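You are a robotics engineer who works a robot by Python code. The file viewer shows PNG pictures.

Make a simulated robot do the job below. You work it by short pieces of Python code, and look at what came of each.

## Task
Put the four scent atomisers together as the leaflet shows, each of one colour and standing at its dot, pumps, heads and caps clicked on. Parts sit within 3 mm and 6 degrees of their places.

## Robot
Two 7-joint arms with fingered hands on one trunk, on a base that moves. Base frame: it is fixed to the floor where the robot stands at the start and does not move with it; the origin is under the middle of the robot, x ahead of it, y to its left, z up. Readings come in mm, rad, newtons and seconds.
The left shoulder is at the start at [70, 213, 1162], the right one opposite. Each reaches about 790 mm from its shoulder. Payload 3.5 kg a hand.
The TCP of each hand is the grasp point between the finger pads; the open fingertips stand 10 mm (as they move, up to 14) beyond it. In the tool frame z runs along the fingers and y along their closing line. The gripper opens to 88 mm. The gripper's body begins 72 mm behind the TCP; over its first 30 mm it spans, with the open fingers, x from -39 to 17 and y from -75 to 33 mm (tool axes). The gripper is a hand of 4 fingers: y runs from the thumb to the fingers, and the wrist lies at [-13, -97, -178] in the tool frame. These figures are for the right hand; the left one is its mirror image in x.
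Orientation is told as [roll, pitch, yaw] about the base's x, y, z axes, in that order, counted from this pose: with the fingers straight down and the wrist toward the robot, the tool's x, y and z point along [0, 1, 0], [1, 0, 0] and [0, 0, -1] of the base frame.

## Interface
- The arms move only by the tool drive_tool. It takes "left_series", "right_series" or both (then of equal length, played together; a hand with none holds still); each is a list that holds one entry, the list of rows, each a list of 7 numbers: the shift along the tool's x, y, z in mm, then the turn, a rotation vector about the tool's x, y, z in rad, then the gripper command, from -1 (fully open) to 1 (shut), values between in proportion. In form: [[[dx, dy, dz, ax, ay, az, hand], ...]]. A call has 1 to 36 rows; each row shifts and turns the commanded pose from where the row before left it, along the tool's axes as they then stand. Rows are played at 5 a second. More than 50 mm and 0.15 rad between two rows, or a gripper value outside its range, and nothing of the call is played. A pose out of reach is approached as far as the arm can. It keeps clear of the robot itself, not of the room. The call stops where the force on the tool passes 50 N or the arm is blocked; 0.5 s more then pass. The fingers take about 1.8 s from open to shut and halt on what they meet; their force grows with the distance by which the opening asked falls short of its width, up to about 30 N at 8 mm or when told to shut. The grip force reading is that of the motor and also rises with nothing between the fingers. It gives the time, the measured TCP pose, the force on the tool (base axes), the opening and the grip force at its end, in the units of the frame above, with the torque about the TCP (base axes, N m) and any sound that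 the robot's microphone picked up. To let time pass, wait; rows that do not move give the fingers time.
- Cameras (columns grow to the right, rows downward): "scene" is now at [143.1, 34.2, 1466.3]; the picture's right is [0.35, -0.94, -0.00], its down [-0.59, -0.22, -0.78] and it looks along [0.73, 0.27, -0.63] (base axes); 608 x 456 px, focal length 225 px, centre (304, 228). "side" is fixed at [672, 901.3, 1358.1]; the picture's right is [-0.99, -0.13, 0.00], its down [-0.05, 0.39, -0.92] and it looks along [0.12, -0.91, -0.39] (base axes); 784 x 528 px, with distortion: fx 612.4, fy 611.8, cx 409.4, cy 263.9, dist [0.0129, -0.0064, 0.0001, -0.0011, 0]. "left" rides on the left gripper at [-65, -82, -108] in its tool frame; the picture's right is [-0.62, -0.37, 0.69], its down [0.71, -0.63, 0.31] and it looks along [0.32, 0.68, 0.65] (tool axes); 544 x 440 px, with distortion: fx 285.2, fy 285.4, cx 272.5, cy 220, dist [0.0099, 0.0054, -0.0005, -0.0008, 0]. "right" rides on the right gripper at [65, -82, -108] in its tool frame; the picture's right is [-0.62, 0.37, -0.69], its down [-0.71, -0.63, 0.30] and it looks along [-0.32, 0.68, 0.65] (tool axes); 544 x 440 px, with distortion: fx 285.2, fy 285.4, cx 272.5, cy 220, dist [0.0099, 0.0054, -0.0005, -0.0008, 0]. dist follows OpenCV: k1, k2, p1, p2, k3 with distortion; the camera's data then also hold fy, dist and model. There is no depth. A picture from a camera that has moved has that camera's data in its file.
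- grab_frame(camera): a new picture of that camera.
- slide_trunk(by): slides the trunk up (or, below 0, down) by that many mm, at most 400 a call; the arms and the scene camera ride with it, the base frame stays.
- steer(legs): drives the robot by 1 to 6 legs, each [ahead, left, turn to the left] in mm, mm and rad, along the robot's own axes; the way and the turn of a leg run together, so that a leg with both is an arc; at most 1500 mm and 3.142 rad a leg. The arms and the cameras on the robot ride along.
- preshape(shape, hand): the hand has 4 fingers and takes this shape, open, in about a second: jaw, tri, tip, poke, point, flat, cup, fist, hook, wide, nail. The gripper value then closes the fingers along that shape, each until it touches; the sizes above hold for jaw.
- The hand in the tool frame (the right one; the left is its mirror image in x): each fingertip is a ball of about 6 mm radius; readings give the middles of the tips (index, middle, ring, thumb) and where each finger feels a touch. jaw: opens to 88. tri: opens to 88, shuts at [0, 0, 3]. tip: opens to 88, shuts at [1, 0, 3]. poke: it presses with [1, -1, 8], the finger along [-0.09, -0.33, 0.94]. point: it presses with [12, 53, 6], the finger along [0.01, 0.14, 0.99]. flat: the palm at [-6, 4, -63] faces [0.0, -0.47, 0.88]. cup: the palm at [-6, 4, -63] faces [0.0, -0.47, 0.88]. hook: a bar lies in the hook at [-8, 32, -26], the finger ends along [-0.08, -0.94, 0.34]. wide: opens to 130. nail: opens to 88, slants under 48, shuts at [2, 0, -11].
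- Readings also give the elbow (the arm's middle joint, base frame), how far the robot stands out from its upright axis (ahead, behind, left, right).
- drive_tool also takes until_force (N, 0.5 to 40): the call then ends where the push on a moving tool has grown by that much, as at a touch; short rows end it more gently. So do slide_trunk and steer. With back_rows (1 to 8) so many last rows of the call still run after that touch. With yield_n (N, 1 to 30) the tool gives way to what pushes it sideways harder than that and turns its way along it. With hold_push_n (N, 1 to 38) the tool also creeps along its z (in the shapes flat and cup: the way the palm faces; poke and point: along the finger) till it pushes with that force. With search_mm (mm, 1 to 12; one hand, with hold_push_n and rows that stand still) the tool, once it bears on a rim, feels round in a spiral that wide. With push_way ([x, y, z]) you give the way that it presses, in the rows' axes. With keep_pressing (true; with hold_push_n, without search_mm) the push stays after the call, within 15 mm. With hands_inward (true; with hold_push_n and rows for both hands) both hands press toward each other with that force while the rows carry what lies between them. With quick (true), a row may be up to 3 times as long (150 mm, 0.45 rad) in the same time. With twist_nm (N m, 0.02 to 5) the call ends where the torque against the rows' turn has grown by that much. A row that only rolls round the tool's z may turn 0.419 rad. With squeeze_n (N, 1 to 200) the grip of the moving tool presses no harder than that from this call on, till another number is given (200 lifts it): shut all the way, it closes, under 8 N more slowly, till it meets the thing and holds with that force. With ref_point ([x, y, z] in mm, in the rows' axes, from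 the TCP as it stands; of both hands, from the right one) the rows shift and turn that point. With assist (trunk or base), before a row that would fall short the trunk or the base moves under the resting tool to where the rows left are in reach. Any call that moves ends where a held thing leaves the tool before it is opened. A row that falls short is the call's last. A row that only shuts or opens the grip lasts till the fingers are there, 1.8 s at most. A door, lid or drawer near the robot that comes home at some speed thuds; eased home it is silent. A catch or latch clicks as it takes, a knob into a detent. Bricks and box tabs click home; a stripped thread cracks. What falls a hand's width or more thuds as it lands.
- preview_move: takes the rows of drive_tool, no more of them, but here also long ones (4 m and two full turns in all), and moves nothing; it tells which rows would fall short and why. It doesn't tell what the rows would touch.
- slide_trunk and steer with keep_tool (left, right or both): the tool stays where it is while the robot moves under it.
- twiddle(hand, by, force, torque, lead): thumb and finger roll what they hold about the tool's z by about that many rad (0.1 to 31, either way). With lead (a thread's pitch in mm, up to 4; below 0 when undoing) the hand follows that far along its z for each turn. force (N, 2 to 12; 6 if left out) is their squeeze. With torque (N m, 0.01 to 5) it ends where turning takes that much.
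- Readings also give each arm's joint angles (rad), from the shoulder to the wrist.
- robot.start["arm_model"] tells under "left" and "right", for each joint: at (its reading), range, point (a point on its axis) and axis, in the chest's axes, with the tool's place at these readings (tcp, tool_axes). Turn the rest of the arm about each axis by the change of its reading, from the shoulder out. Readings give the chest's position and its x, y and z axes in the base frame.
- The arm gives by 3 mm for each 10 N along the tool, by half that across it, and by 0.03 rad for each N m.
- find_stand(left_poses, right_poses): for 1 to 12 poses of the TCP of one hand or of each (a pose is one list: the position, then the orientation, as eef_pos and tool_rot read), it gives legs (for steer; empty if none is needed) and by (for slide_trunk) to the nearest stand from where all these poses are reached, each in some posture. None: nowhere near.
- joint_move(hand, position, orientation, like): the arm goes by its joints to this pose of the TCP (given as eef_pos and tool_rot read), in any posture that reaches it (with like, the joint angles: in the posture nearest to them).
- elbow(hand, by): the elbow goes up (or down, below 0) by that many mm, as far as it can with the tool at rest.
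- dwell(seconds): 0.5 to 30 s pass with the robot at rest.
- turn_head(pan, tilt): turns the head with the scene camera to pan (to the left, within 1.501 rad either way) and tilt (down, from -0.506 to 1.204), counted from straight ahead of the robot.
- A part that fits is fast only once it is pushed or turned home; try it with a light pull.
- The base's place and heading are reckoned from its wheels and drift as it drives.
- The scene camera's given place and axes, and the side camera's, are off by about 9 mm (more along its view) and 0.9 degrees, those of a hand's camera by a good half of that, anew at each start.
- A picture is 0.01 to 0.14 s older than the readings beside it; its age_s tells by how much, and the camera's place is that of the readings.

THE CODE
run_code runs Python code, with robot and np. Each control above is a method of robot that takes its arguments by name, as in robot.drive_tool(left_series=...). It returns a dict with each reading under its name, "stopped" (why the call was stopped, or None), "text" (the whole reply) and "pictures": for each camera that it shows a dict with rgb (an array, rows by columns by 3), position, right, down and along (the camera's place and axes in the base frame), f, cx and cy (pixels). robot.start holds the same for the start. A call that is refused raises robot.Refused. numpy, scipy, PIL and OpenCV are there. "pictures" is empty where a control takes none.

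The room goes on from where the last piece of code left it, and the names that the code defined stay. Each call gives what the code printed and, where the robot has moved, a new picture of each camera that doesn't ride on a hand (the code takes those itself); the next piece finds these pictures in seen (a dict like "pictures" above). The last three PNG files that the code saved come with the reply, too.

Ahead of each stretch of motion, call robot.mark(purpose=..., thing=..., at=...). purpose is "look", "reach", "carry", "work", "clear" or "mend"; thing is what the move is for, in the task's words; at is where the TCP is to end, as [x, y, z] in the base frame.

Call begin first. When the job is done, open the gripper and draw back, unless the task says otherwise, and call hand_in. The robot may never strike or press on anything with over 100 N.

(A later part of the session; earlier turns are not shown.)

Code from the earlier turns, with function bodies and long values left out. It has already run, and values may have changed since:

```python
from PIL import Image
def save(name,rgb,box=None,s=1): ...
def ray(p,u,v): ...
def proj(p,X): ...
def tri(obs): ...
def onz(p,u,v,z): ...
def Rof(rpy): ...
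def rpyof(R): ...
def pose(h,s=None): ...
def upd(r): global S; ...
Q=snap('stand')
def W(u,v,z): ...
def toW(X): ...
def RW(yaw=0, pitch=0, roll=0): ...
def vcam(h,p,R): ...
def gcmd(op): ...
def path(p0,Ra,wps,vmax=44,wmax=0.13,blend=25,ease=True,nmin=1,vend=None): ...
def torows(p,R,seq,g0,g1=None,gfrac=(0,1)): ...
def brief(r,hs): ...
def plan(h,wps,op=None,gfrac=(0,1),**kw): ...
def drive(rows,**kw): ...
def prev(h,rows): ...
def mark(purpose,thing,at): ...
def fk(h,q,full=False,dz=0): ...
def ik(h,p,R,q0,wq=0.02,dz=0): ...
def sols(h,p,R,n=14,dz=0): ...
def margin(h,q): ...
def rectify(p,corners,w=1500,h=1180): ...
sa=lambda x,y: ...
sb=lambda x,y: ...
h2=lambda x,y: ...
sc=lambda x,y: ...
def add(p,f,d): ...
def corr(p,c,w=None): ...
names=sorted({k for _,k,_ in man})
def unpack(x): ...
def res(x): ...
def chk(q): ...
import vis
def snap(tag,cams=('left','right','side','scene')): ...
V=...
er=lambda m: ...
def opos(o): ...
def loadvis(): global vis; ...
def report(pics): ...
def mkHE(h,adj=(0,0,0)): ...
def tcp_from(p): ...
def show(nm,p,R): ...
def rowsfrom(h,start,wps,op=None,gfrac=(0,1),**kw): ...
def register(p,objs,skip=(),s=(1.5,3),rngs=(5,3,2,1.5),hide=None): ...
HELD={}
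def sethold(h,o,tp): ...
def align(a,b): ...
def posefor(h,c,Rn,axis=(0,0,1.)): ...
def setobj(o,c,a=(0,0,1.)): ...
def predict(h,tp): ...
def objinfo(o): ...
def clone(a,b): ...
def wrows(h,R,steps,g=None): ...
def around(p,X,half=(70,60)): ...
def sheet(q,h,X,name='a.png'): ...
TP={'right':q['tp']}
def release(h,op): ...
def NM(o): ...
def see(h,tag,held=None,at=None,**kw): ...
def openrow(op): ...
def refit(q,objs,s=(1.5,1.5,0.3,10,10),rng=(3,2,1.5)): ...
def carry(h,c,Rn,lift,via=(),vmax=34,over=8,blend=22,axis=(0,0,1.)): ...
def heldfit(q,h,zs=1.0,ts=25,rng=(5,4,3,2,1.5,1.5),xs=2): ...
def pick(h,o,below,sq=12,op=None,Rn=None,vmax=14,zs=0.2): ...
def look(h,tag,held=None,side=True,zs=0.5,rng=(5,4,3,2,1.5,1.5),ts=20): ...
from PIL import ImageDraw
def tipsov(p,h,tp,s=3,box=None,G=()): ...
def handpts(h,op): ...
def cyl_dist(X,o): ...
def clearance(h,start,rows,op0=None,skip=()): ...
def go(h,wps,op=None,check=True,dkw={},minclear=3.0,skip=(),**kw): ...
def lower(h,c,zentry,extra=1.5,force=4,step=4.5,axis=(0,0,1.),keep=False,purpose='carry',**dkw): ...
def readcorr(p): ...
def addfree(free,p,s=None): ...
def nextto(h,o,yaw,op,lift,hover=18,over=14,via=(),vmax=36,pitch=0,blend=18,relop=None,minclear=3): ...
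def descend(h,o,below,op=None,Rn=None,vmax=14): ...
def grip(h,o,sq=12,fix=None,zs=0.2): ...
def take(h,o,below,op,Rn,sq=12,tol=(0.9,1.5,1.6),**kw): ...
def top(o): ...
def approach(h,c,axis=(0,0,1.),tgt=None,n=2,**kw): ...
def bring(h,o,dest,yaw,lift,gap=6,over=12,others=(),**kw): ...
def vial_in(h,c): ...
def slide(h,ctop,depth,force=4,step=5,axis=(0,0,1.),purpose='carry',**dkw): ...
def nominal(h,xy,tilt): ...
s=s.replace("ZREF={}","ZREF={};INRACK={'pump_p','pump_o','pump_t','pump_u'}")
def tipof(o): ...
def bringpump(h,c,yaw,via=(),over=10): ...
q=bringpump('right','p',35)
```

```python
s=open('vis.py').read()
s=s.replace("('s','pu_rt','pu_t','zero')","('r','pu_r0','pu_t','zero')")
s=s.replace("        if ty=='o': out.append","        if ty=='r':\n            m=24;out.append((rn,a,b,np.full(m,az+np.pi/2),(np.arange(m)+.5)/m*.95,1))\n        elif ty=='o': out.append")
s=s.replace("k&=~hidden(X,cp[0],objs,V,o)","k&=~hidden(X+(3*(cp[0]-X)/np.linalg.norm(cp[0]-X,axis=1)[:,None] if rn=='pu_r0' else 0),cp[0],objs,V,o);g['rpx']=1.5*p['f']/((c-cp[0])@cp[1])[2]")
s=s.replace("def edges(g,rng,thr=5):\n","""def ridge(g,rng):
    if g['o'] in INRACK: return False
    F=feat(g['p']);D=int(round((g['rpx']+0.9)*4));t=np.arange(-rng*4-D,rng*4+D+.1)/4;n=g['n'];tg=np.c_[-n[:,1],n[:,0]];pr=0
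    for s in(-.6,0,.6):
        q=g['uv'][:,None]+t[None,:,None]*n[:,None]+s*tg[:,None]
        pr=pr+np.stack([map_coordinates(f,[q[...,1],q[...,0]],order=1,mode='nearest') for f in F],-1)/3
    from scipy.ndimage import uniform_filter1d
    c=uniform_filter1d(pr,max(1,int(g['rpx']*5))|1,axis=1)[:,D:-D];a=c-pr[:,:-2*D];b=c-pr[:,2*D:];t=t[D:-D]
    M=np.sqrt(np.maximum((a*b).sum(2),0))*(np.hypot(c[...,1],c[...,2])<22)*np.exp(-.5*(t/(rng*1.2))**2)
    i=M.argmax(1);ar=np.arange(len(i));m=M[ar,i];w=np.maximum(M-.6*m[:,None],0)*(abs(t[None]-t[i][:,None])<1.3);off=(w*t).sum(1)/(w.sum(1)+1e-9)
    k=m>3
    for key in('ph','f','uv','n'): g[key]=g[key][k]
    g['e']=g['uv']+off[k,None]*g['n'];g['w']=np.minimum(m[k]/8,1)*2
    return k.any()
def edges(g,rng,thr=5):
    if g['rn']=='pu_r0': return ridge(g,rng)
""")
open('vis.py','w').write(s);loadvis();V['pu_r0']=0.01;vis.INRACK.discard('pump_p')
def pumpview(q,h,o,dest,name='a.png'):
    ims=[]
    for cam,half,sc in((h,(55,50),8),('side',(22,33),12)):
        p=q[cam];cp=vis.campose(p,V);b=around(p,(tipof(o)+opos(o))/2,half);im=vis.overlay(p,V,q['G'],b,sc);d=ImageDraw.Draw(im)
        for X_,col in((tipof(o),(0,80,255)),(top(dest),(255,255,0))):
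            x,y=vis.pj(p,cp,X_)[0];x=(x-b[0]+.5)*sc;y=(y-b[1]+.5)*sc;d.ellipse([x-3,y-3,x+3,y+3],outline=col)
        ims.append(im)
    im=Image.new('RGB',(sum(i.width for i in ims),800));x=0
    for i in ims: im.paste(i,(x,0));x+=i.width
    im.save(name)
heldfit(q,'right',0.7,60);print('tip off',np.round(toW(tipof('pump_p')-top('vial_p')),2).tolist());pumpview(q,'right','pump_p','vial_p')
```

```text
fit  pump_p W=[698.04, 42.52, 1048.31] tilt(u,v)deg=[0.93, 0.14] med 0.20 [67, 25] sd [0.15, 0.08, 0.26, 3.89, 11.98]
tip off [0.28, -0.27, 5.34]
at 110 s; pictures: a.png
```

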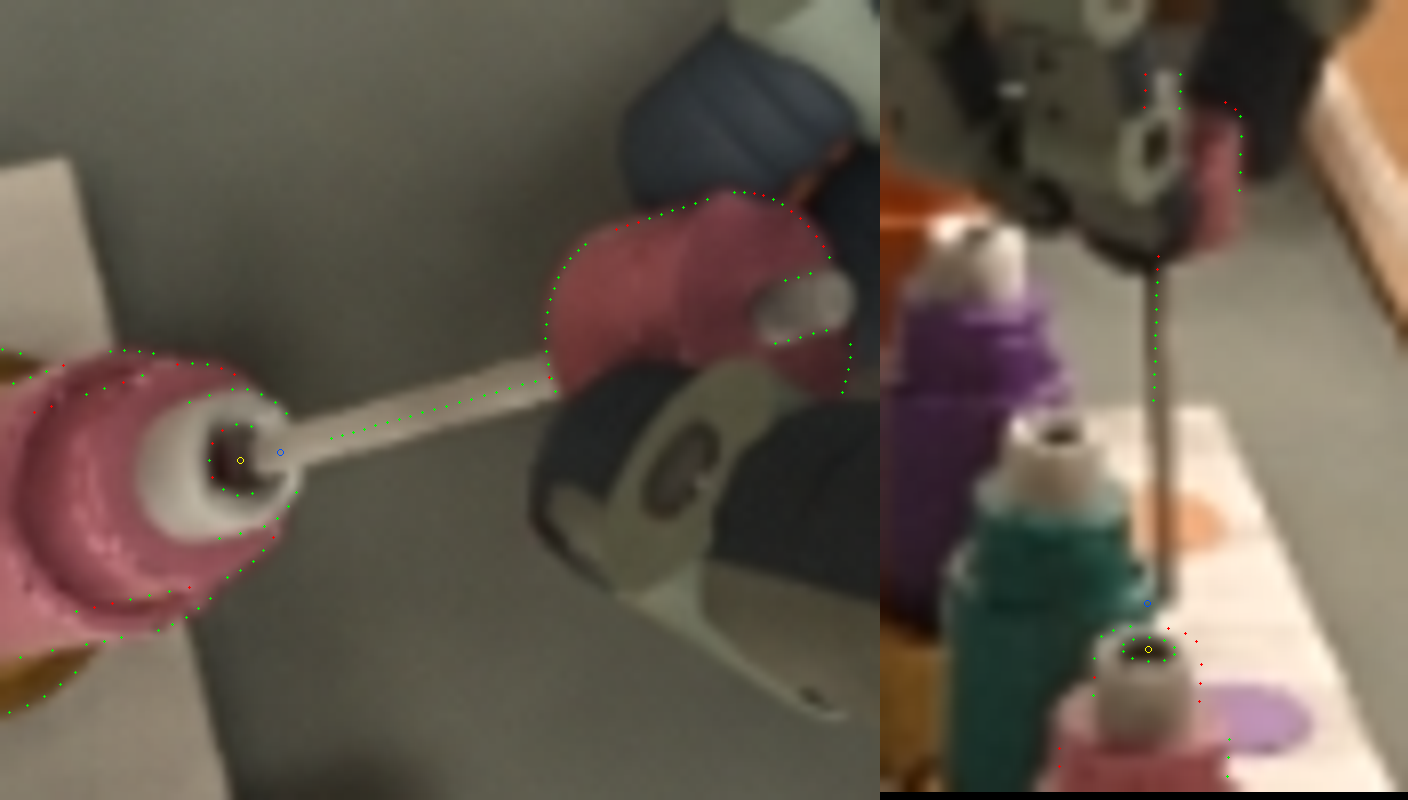

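```python
s=open('vis.py').read().replace("np.hypot(c[...,1],c[...,2])<22","np.hypot(c[...,1],c[...,2])<36");open('vis.py','w').write(s);IR=set(vis.INRACK);loadvis();vis.INRACK.intersection_update(IR)
def heldfit(q,h,zs=1.0,ts=25,rng=(5,4,3,2,1.5,1.5),xs=2,tips=None):
    o=HELD[h]['o'];ps=[p for p in q.values() if isinstance(p,dict) and 'rgb' in p]
    predict(h,q['tp']);fr={(o,i):(V[(o,i)],(xs,xs,zs,ts,ts)[i]) for i in range(5)};ex=None
    if tips: ex=lambda V:np.concatenate([(vis.pj(q[c],vis.campose(q[c],V),tipof(o))[0]-uv)/0.3 for c,uv in tips.items()])
    G2,sd,med=vis.fit(V,[(p,[o],names) for p in ps],fr,rngs=rng,extra=ex)
    print('fit ',objinfo(o),'med %.2f'%med,[sum(len(g['ph']) for g in G2 if g['p'] is p) for p in ps],'sd',[round(float(sd[(o,i)]),2) for i in range(5)])
    q['G']=[g for g in q['G'] if g['o']!=o]+G2
tp_=lambda c:vis.pj(q[c],vis.campose(q[c],V),tipof('pump_p'))[0]
tips={'right':tp_('right')+np.array([-14,0])/8,'side':tp_('side')+np.array([19,0])/12}
heldfit(q,'right',0.7,60);print('auto tip off',np.round(toW(tipof('pump_p')-top('vial_p')),2).tolist())
heldfit(q,'right',0.7,60,tips=tips);print('tip off',np.round(toW(tipof('pump_p')-top('vial_p')),2).tolist());pumpview(q,'right','pump_p','vial_p')
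```

```text
fit  pump_p W=[698.05, 42.53, 1048.17] tilt(u,v)deg=[2.31, 0.09] med 0.23 [68, 32] sd [0.17, 0.08, 0.28, 3.67, 9.97]
auto tip off [-0.78, -0.22, 5.24]
fit  pump_p W=[698.0, 42.52, 1048.3] tilt(u,v)deg=[2.61, -0.06] med 0.22 [69, 31] sd [0.14, 0.07, 0.19, 2.9, 4.57]
tip off [-1.06, -0.11, 5.37]
at 110 s; pictures: a.png
```

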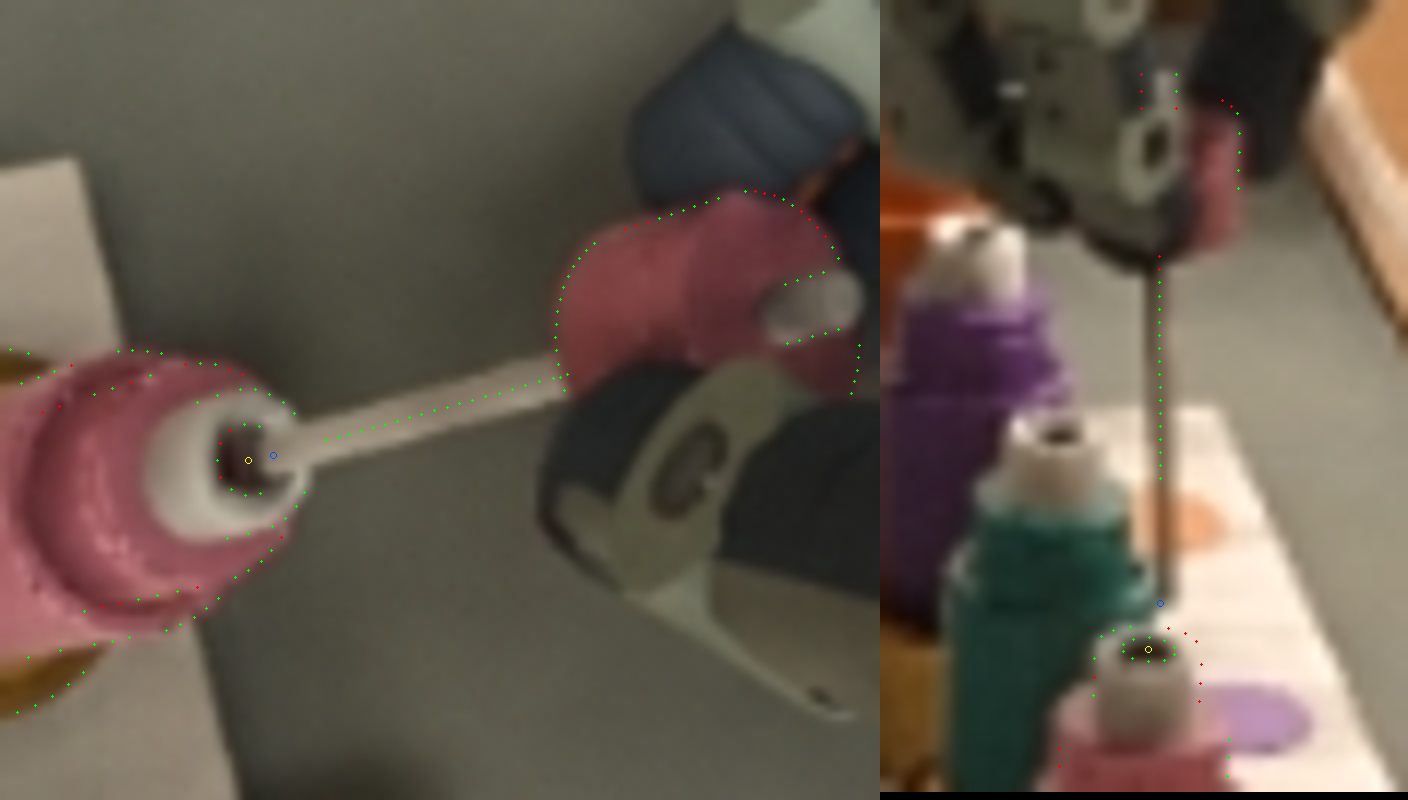

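```python
def pumpapp(h,c,gap=2.5):
    o='pump_'+c;dest='vial_'+c
    q=approach(h,top(dest)+[0,0,gap-V['pu_T']],ts=25,zs=0.4);print('tip off',np.round(toW(tipof(o)-top(dest)),2).tolist());pumpview(q,h,o,dest);return q
q=pumpapp('right','p')
```

```text
held pump_p origin in tool [0.81, -0.52, 10.08] tilt deg [-1.64, 1.76]
t=110.5 right W=[695.99, 42.29, 1057.7] rpy=[-1.95, -1.49, 35.18] F=[-0.9, 0.6, -1.1] M=[0.0, 0.01, -0.01] open=10.1 gf=14.3 stop=None
   >> right joints allow a turn about the tool's z of: [0.873, -2.443]
    right_touch [[5.9, 7.5, 3.3], [-4.6, 6.9, 3.9], None, [0.0, -8.0, 2.0]]
right reg med 0.20 n=541 corr [-0.0, 0.2, 0.4, 1.1, 1.6, 1.7] sd [0.18, 0.16, 0.1]
vision tcp [697.08, 42.19, 1056.47] [-1.83, -1.6, 35.21]
pred pump_p W=[696.61, 42.45, 1046.36] tilt(u,v)deg=[0.02, 0.24]
fit  pump_p W=[696.91, 42.5, 1046.14] tilt(u,v)deg=[-0.3, 0.63] med 0.20 [68, 32] sd [0.16, 0.08, 0.23, 3.6, 8.92]
off target [-0.12, -0.18, 0.67]
tip off [0.12, -0.67, 3.17]
at 110 s; pictures: scene, side, a.png
```

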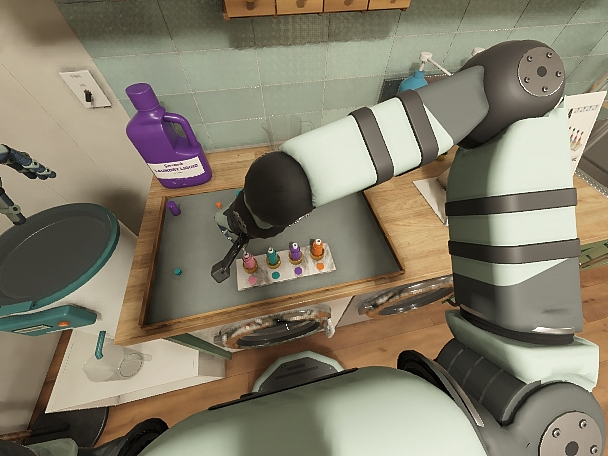

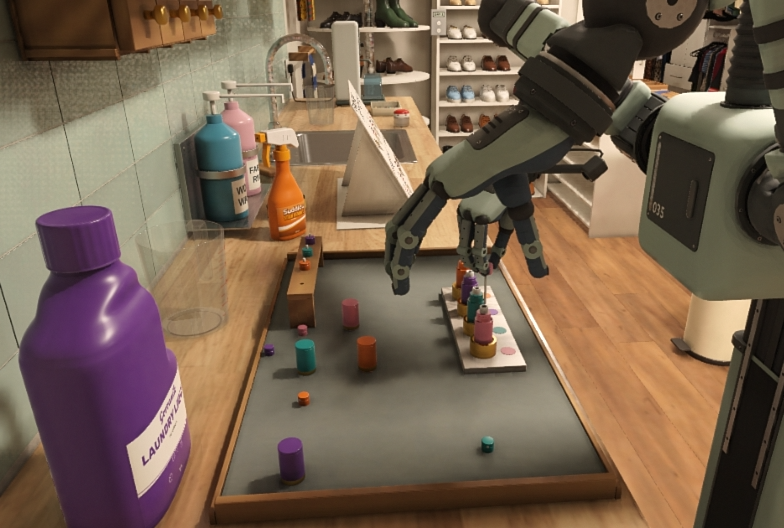

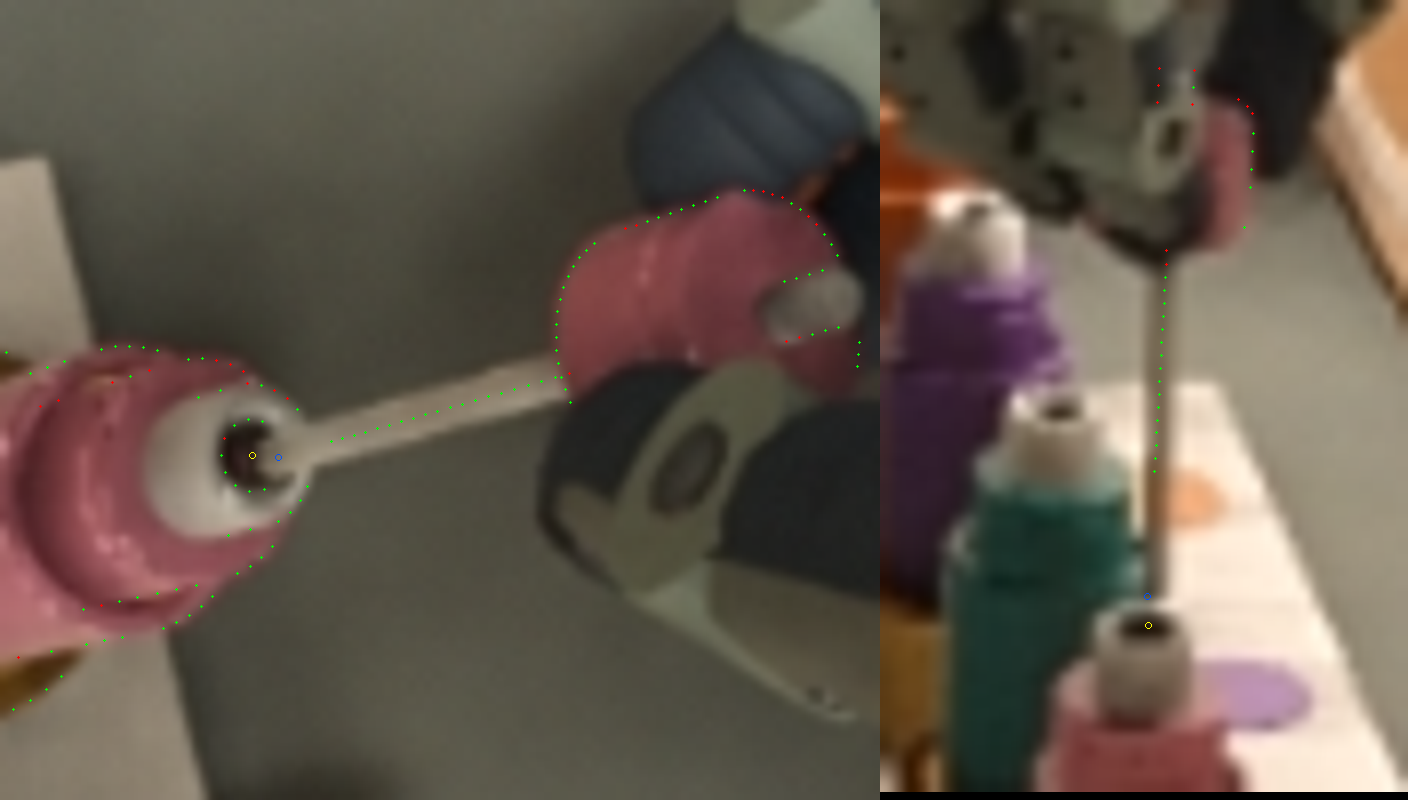

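```python
def feed(h,c,keep=False,gap=3.0):
    o='pump_'+c;dest='vial_'+c
    if keep: predict(h,TP[h])
    r=slide(h,top(dest)+[0,0,-V['pu_T']],-V['pu_T']-gap,force=2.5)
    q=see(h,'fed_'+o,o,ts=10,zs=0.4);refit(q,[dest],s=(0.6,0.6,0.2,3,3));heldfit(q,h,0.4,10)
    print('collar off',np.round(toW(opos(o)-top(dest)),2).tolist());sheet(q,h,top(dest));return q
q=feed('right','p',keep=True)
```

```text
held pump_p origin in tool [0.81, -0.52, 10.08] tilt deg [-1.64, 1.76]
t=113.1 right W=[696.5, 41.36, 1013.1] rpy=[-1.95, -1.49, 35.18] F=[-0.1, -0.7, -0.5] M=[0.02, 0.0, 0.01] open=9.6 gf=14.4 stop=None
   >> right joints allow a turn about the tool's z of: [0.873, -2.618]
    right_touch [[5.8, 6.2, 2.7], [-4.6, 7.7, 5.3], None, [0.8, -7.5, 2.2]]
right reg med 0.21 n=553 corr [0.6, 0.3, 0.2, 1.6, 0.1, 0.9] sd [0.14, 0.13, 0.08]
vision tcp [696.76, 42.08, 1012.92] [-1.83, -1.6, 35.21]
pred pump_p W=[696.29, 42.35, 1002.81] tilt(u,v)deg=[0.02, 0.25]
fit  pump_p W=[696.12, 42.74, 1002.86] tilt(u,v)deg=[-0.03, 0.32] med 0.23 [47, 10] sd [0.27, 0.13, 0.28, 8.8, 9.85]
refit vial_p W=[697.26, 42.69, 934.61] tilt(u,v)deg=[0.02, 0.01] [18, 15]
fit  pump_p W=[696.12, 42.75, 1002.88] tilt(u,v)deg=[-0.03, 0.33] med 0.23 [47, 10] sd [0.27, 0.13, 0.28, 8.8, 9.85]
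collar off [-1.16, 0.04, 4.42]
at 113 s; pictures: scene, side, a.png
```

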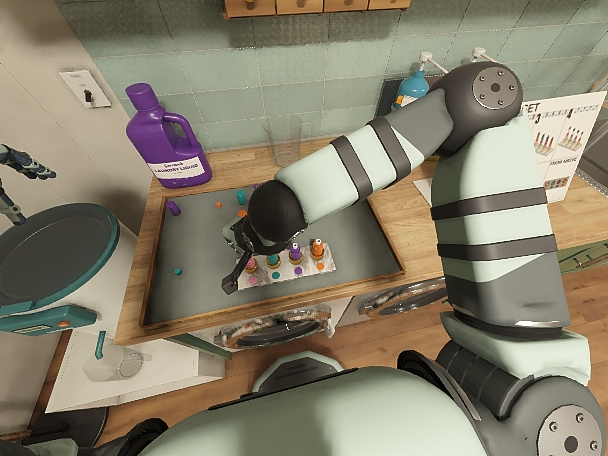

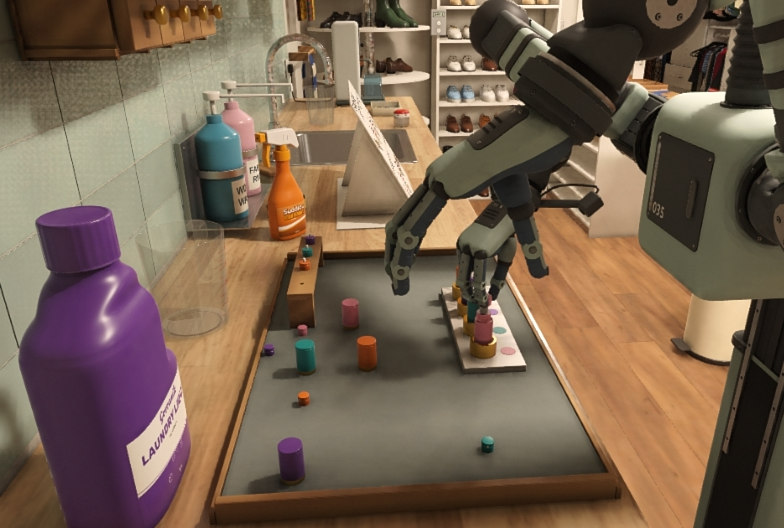

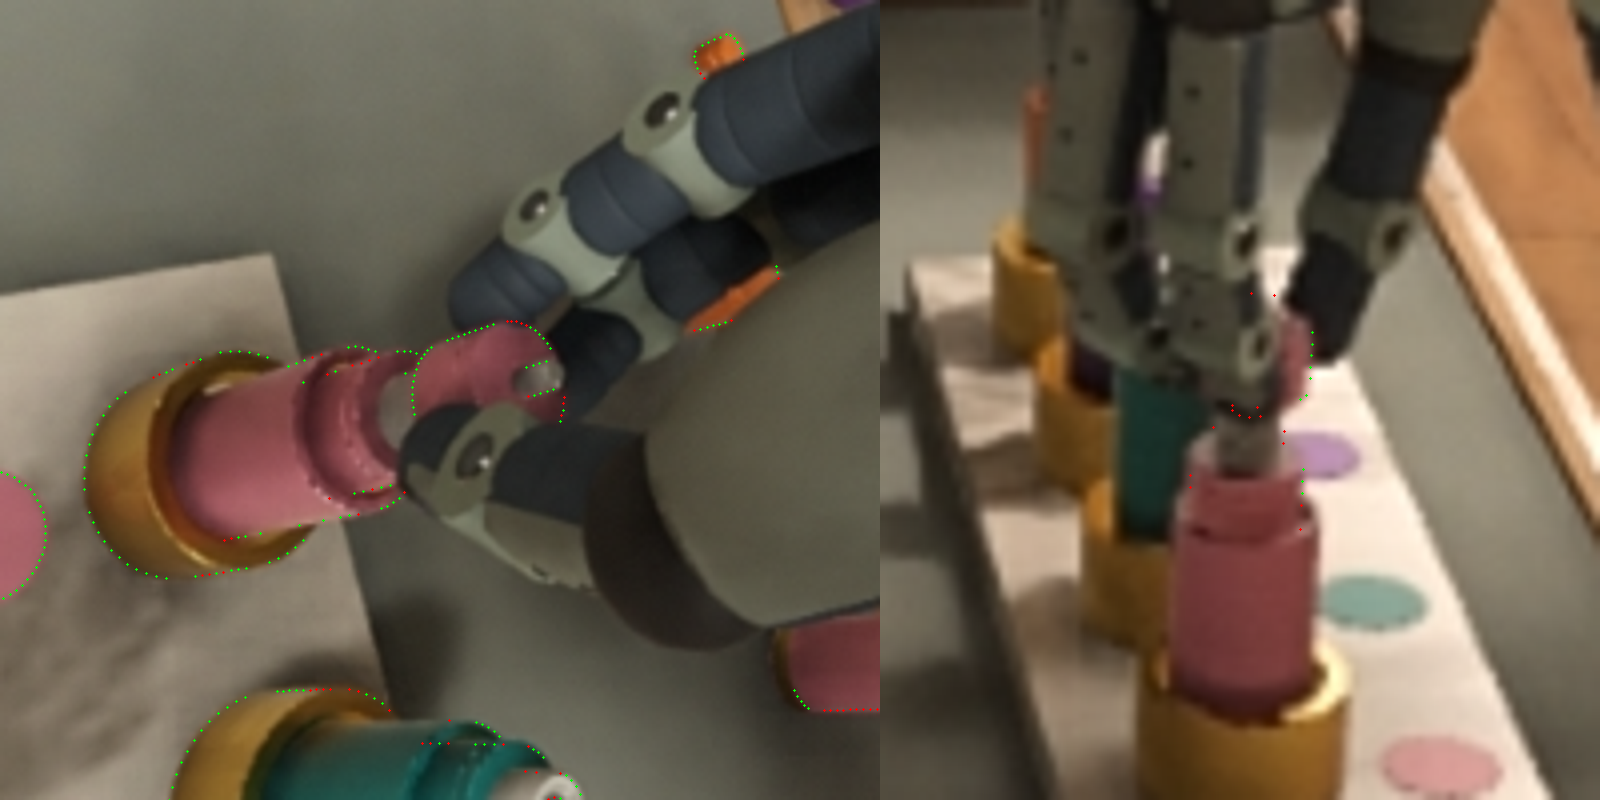

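```python
setobj('vial_p',W(697.0,42.67,934.65))
def push(h,d,force,step=1.5,lat=(0,0,0),**dkw):
    p0,R=TP[h];n=int(np.ceil(d/step));steps=[[0,0,-d/n]]*n
    if np.any(lat): steps=[np.array(lat,float)*[1,1,0]+[0,0,-0.5]]+steps
    r=drive({h:wrows(h,R,steps)},until_force=force,**dkw);return r
lat=top('vial_p')-opos('pump_p');print(toW(lat))
mark('work','pink pump',TP['right'][0]-[0,0,12])
r=push('right',14,6,step=2,lat=lat)
q=see('right','seat_pump_p','pump_p',ts=10,zs=0.8,at=top('vial_p'));print('collar over shoulder',opos('pump_p')[2]-opos('vial_p')[2]-V['vi_h'])
```

```text
[ 0.9 -0.1 -4.4]
t=114.9 right W=[697.41, 41.77, 1002.1] rpy=[-1.95, -1.83, 35.12] F=[-0.8, -0.8, 4.4] M=[0.03, 0.0, 0.03] open=9.6 gf=14.1 stop=None
   >> right joints allow a turn about the tool's z of: [0.873, -2.618] | heard: snap
    right_touch [[5.4, 6.6, 3.4], [-5.6, 7.4, 4.7], None, [1.0, -9.0, 1.9]]
right reg med 0.19 n=508 corr [0.7, 0.9, 1.9, 1.6, 1.3, 1.3] sd [0.13, 0.13, 0.08]
vision tcp [698.4, 42.48, 1001.4] [-1.78, -1.84, 35.23]
pred pump_p W=[697.95, 42.77, 991.29] tilt(u,v)deg=[-0.14, 0.07]
fit  pump_p W=[698.27, 43.26, 991.98] tilt(u,v)deg=[-0.16, 0.02] med 0.13 [35, 4] sd [0.42, 0.16, 0.4, 8.96, 9.92]
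collar over shoulder 0.7148242132370939
at 115 s; pictures: scene, side, a.png
```

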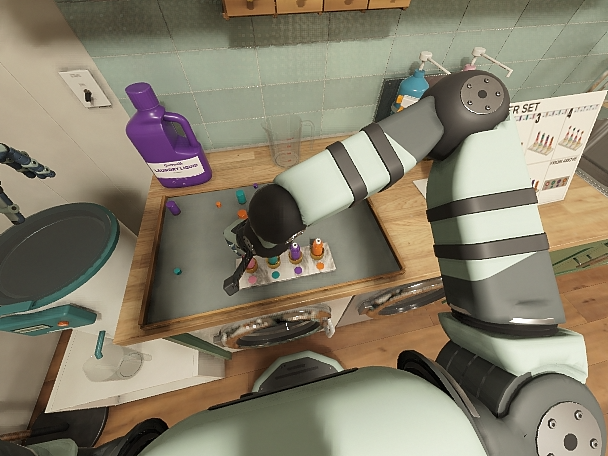

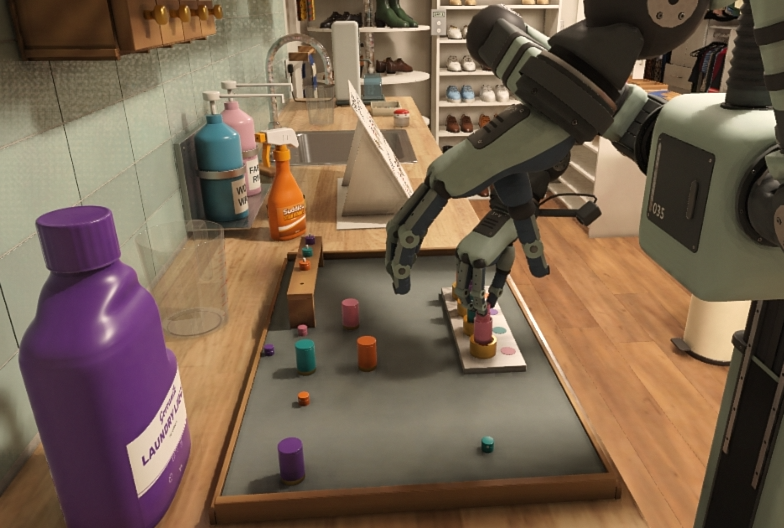

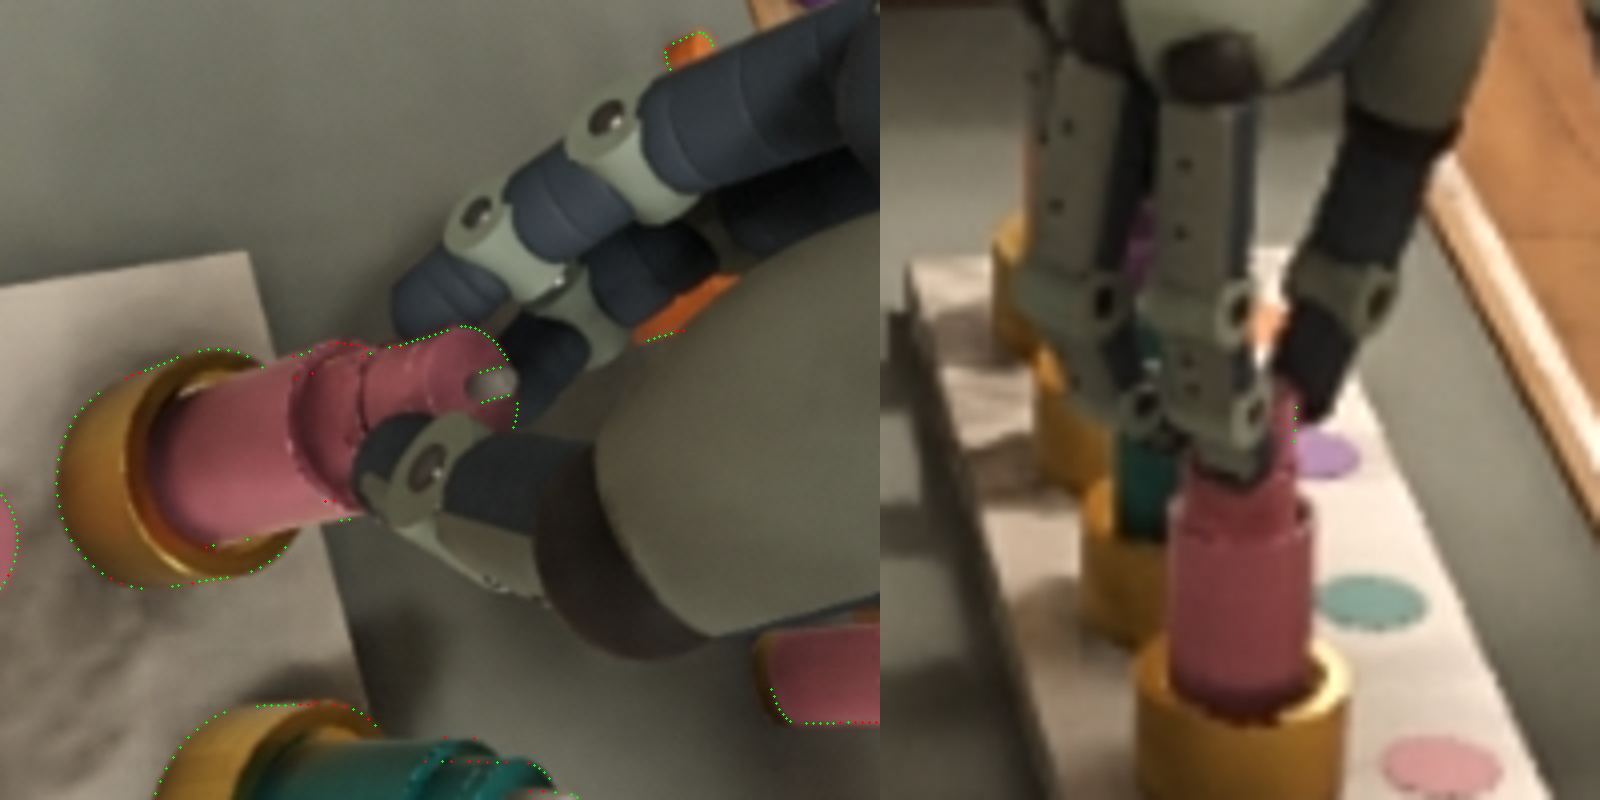

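```python
mark('work','pink pump',TP['right'][0]+[0,0,5])
drive({'right':wrows('right',TP['right'][1],[[0,0,3.5],[0,0,4]])},until_force=None) if False else drive({'right':wrows('right',TP['right'][1],[[0,0,3.5],[0,0,4]])})
q=see('right','pull_pump_p','pump_p',ts=10,zs=0.8)
q['G']=[];sheet(q,'right',top('sleeve_p')+[0,0,18])
```

```text
t=115.7 right W=[696.35, 41.6, 1007.1] rpy=[-1.89, -1.6, 35.18] F=[-0.1, 0.0, -0.3] M=[0.04, 0.02, 0.0] open=9.5 gf=13.9 stop=None
   >> right joints allow a turn about the tool's z of: [0.873, -2.618]
    right_touch [[6.0, 5.7, 3.3], [-5.2, 7.3, 3.6], None, [-0.1, -8.1, 1.9]]
right reg med 0.20 n=537 corr [1.1, -0.3, 0.6, 1.2, 1.1, -0.1] sd [0.13, 0.13, 0.08]
vision tcp [697.67, 41.88, 1005.93] [-1.78, -1.65, 35.23]
pred pump_p W=[697.2, 42.15, 995.82] tilt(u,v)deg=[0.01, 0.17]
fit  pump_p W=[697.86, 42.67, 995.68] tilt(u,v)deg=[-0.04, 0.09] med 0.17 [45, 10] sd [0.26, 0.14, 0.28, 8.85, 9.88]
at 116 s; pictures: scene, side, a.png
```

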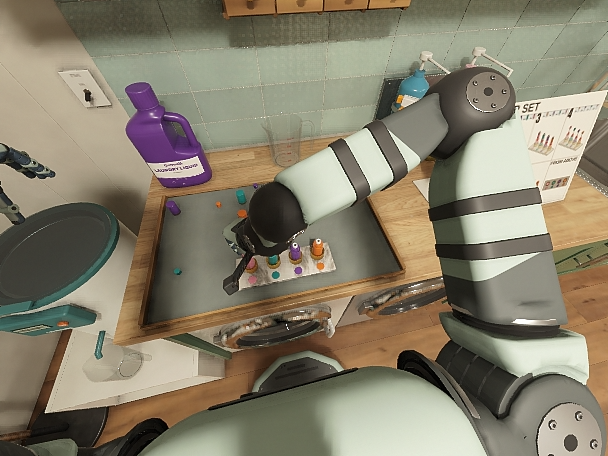

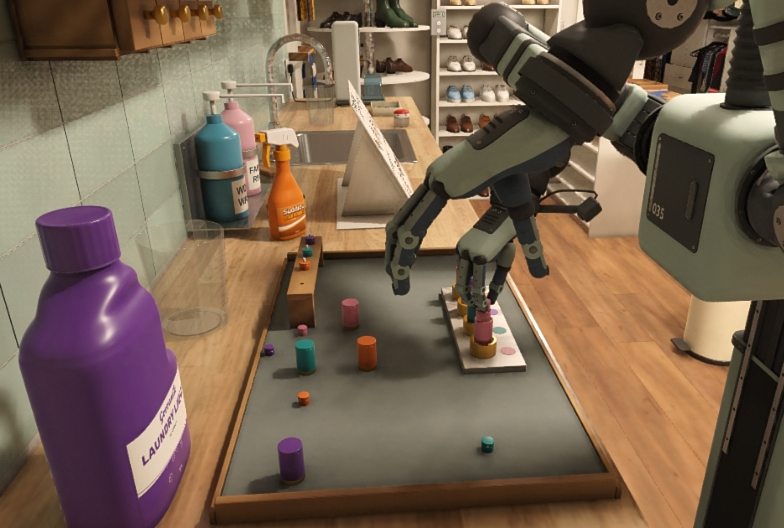

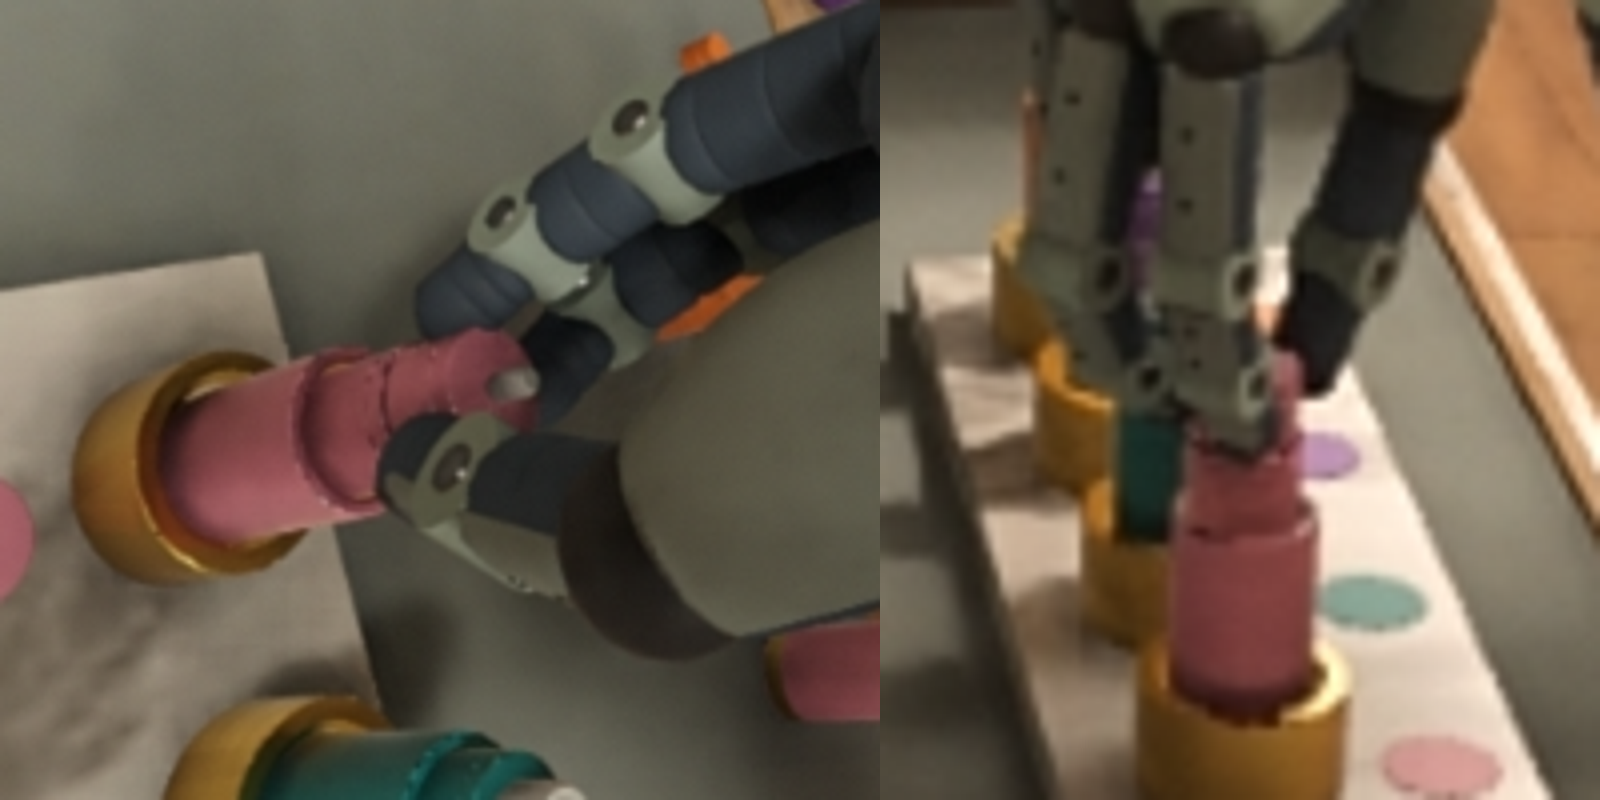

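```python
def stack(c,upto):
    """put seated parts of one atomiser on the vial's axis"""
    b=opos('vial_'+c)
    if upto>=1: setobj('pump_'+c,b+[0,0,V['vi_h']])
def setdown(h,d=5.5,op=32):
    o=HELD[h]['o'];mark('carry',NM(o),TP[h][0]-[0,0,d-1]);push(h,d,3,step=2.8);TP[h]=(TP[h][0]-[0,0,d-1],TP[h][1])
    release(h,op);HELD[h]=None
setdown('right');stack('p',1)
q=see('right','rel_pump_p');refit(q,['pump_p','vial_p','sleeve_p'],s=(0.7,0.7,0.7,4,4));sheet(q,'right',top('vial_p'))
q=nextto('right','pump_o',30,32,34,hover=19,over=18,vmax=44)
refit(q,['pump_o','pump_t'],s=(1,1,0.2,3,3));sheet(q,'right',top('pump_o'),'b.png')
```

```text
t=117.3 right W=[697.94, 40.93, 1003.1] rpy=[-1.89, -1.6, 35.18] F=[-1.0, 0.3, 0.8] M=[-0.02, 0.03, 0.02] open=9.9 gf=13.8 stop=stopped in row 2 (right hand): the force on the tool changed by as much as was asked; the commanded pose now lies on the row's line, as far along as the tool got
   >> right joints allow a turn about the tool's z of: [0.873, -2.618] | stopped in row 2 (right hand): the force on the tool changed by as much as was asked; the commanded pose now lies on the row's line, as far along as the tool got
    right_touch [[5.1, 6.3, 3.3], [-5.2, 7.3, 4.2], None, [-0.4, -8.0, 2.2]]
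t=119.0 right W=[696.59, 40.42, 1001.8] rpy=[-1.89, -1.49, 35.18] F=[0.0, 0.6, -0.4] M=[-0.02, -0.01, -0.02] open=32.3 gf=0.0 stop=None
   >> right joints allow a turn about the tool's z of: [0.873, -2.618]
right reg med 0.22 n=574 corr [0.8, -0.1, 0.8, 0.8, 1.7, 2.0] sd [0.12, 0.11, 0.08]
vision tcp [698.51, 41.62, 1001.25] [-1.81, -1.58, 35.22]
refit pump_p W=[696.99, 42.15, 991.54] tilt(u,v)deg=[0.0, -0.03] [47, 6]
refit vial_p W=[697.01, 42.59, 934.65] tilt(u,v)deg=[-0.0, -0.01] [20, 5]
refit sleeve_p W=[697.06, 42.8, 930.6] tilt(u,v)deg=[0.0, 0.01] [18, 19]
clear [(6.4, 'pump_p', 1), (9.5, 'vial_p', 1), (14.7, 'pump_o', 11), (17.3, 'sleeve_p', 1)]
t=122.5 right W=[937.86, -149.67, 1008.0] rpy=[-0.17, -0.17, 29.91] F=[-0.3, -0.6, 0.5] M=[0.02, 0.01, -0.03] open=32.8 gf=0.1 stop=None
   >> right joints allow a turn about the tool's z of: [1.571, -1.222]
right reg med 0.27 n=257 corr [-0.7, 0.2, 0.2, -1.0, 1.9, -1.3] sd [0.2, 0.17, 0.12]
vision tcp [936.86, -149.38, 1005.57] [-0.19, -0.19, 29.97]
target     [939.65, -151.06, 1007.07] [0.0, 0.0, 30.0]
refit pump_o W=[939.55, -151.29, 976.73] tilt(u,v)deg=[-0.01, -0.02] [63, 22]
refit pump_t W=[939.2, -206.01, 976.67] tilt(u,v)deg=[-0.01, -0.01] [58, 23]
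at 122 s; pictures: scene, side, a.png, b.png
```

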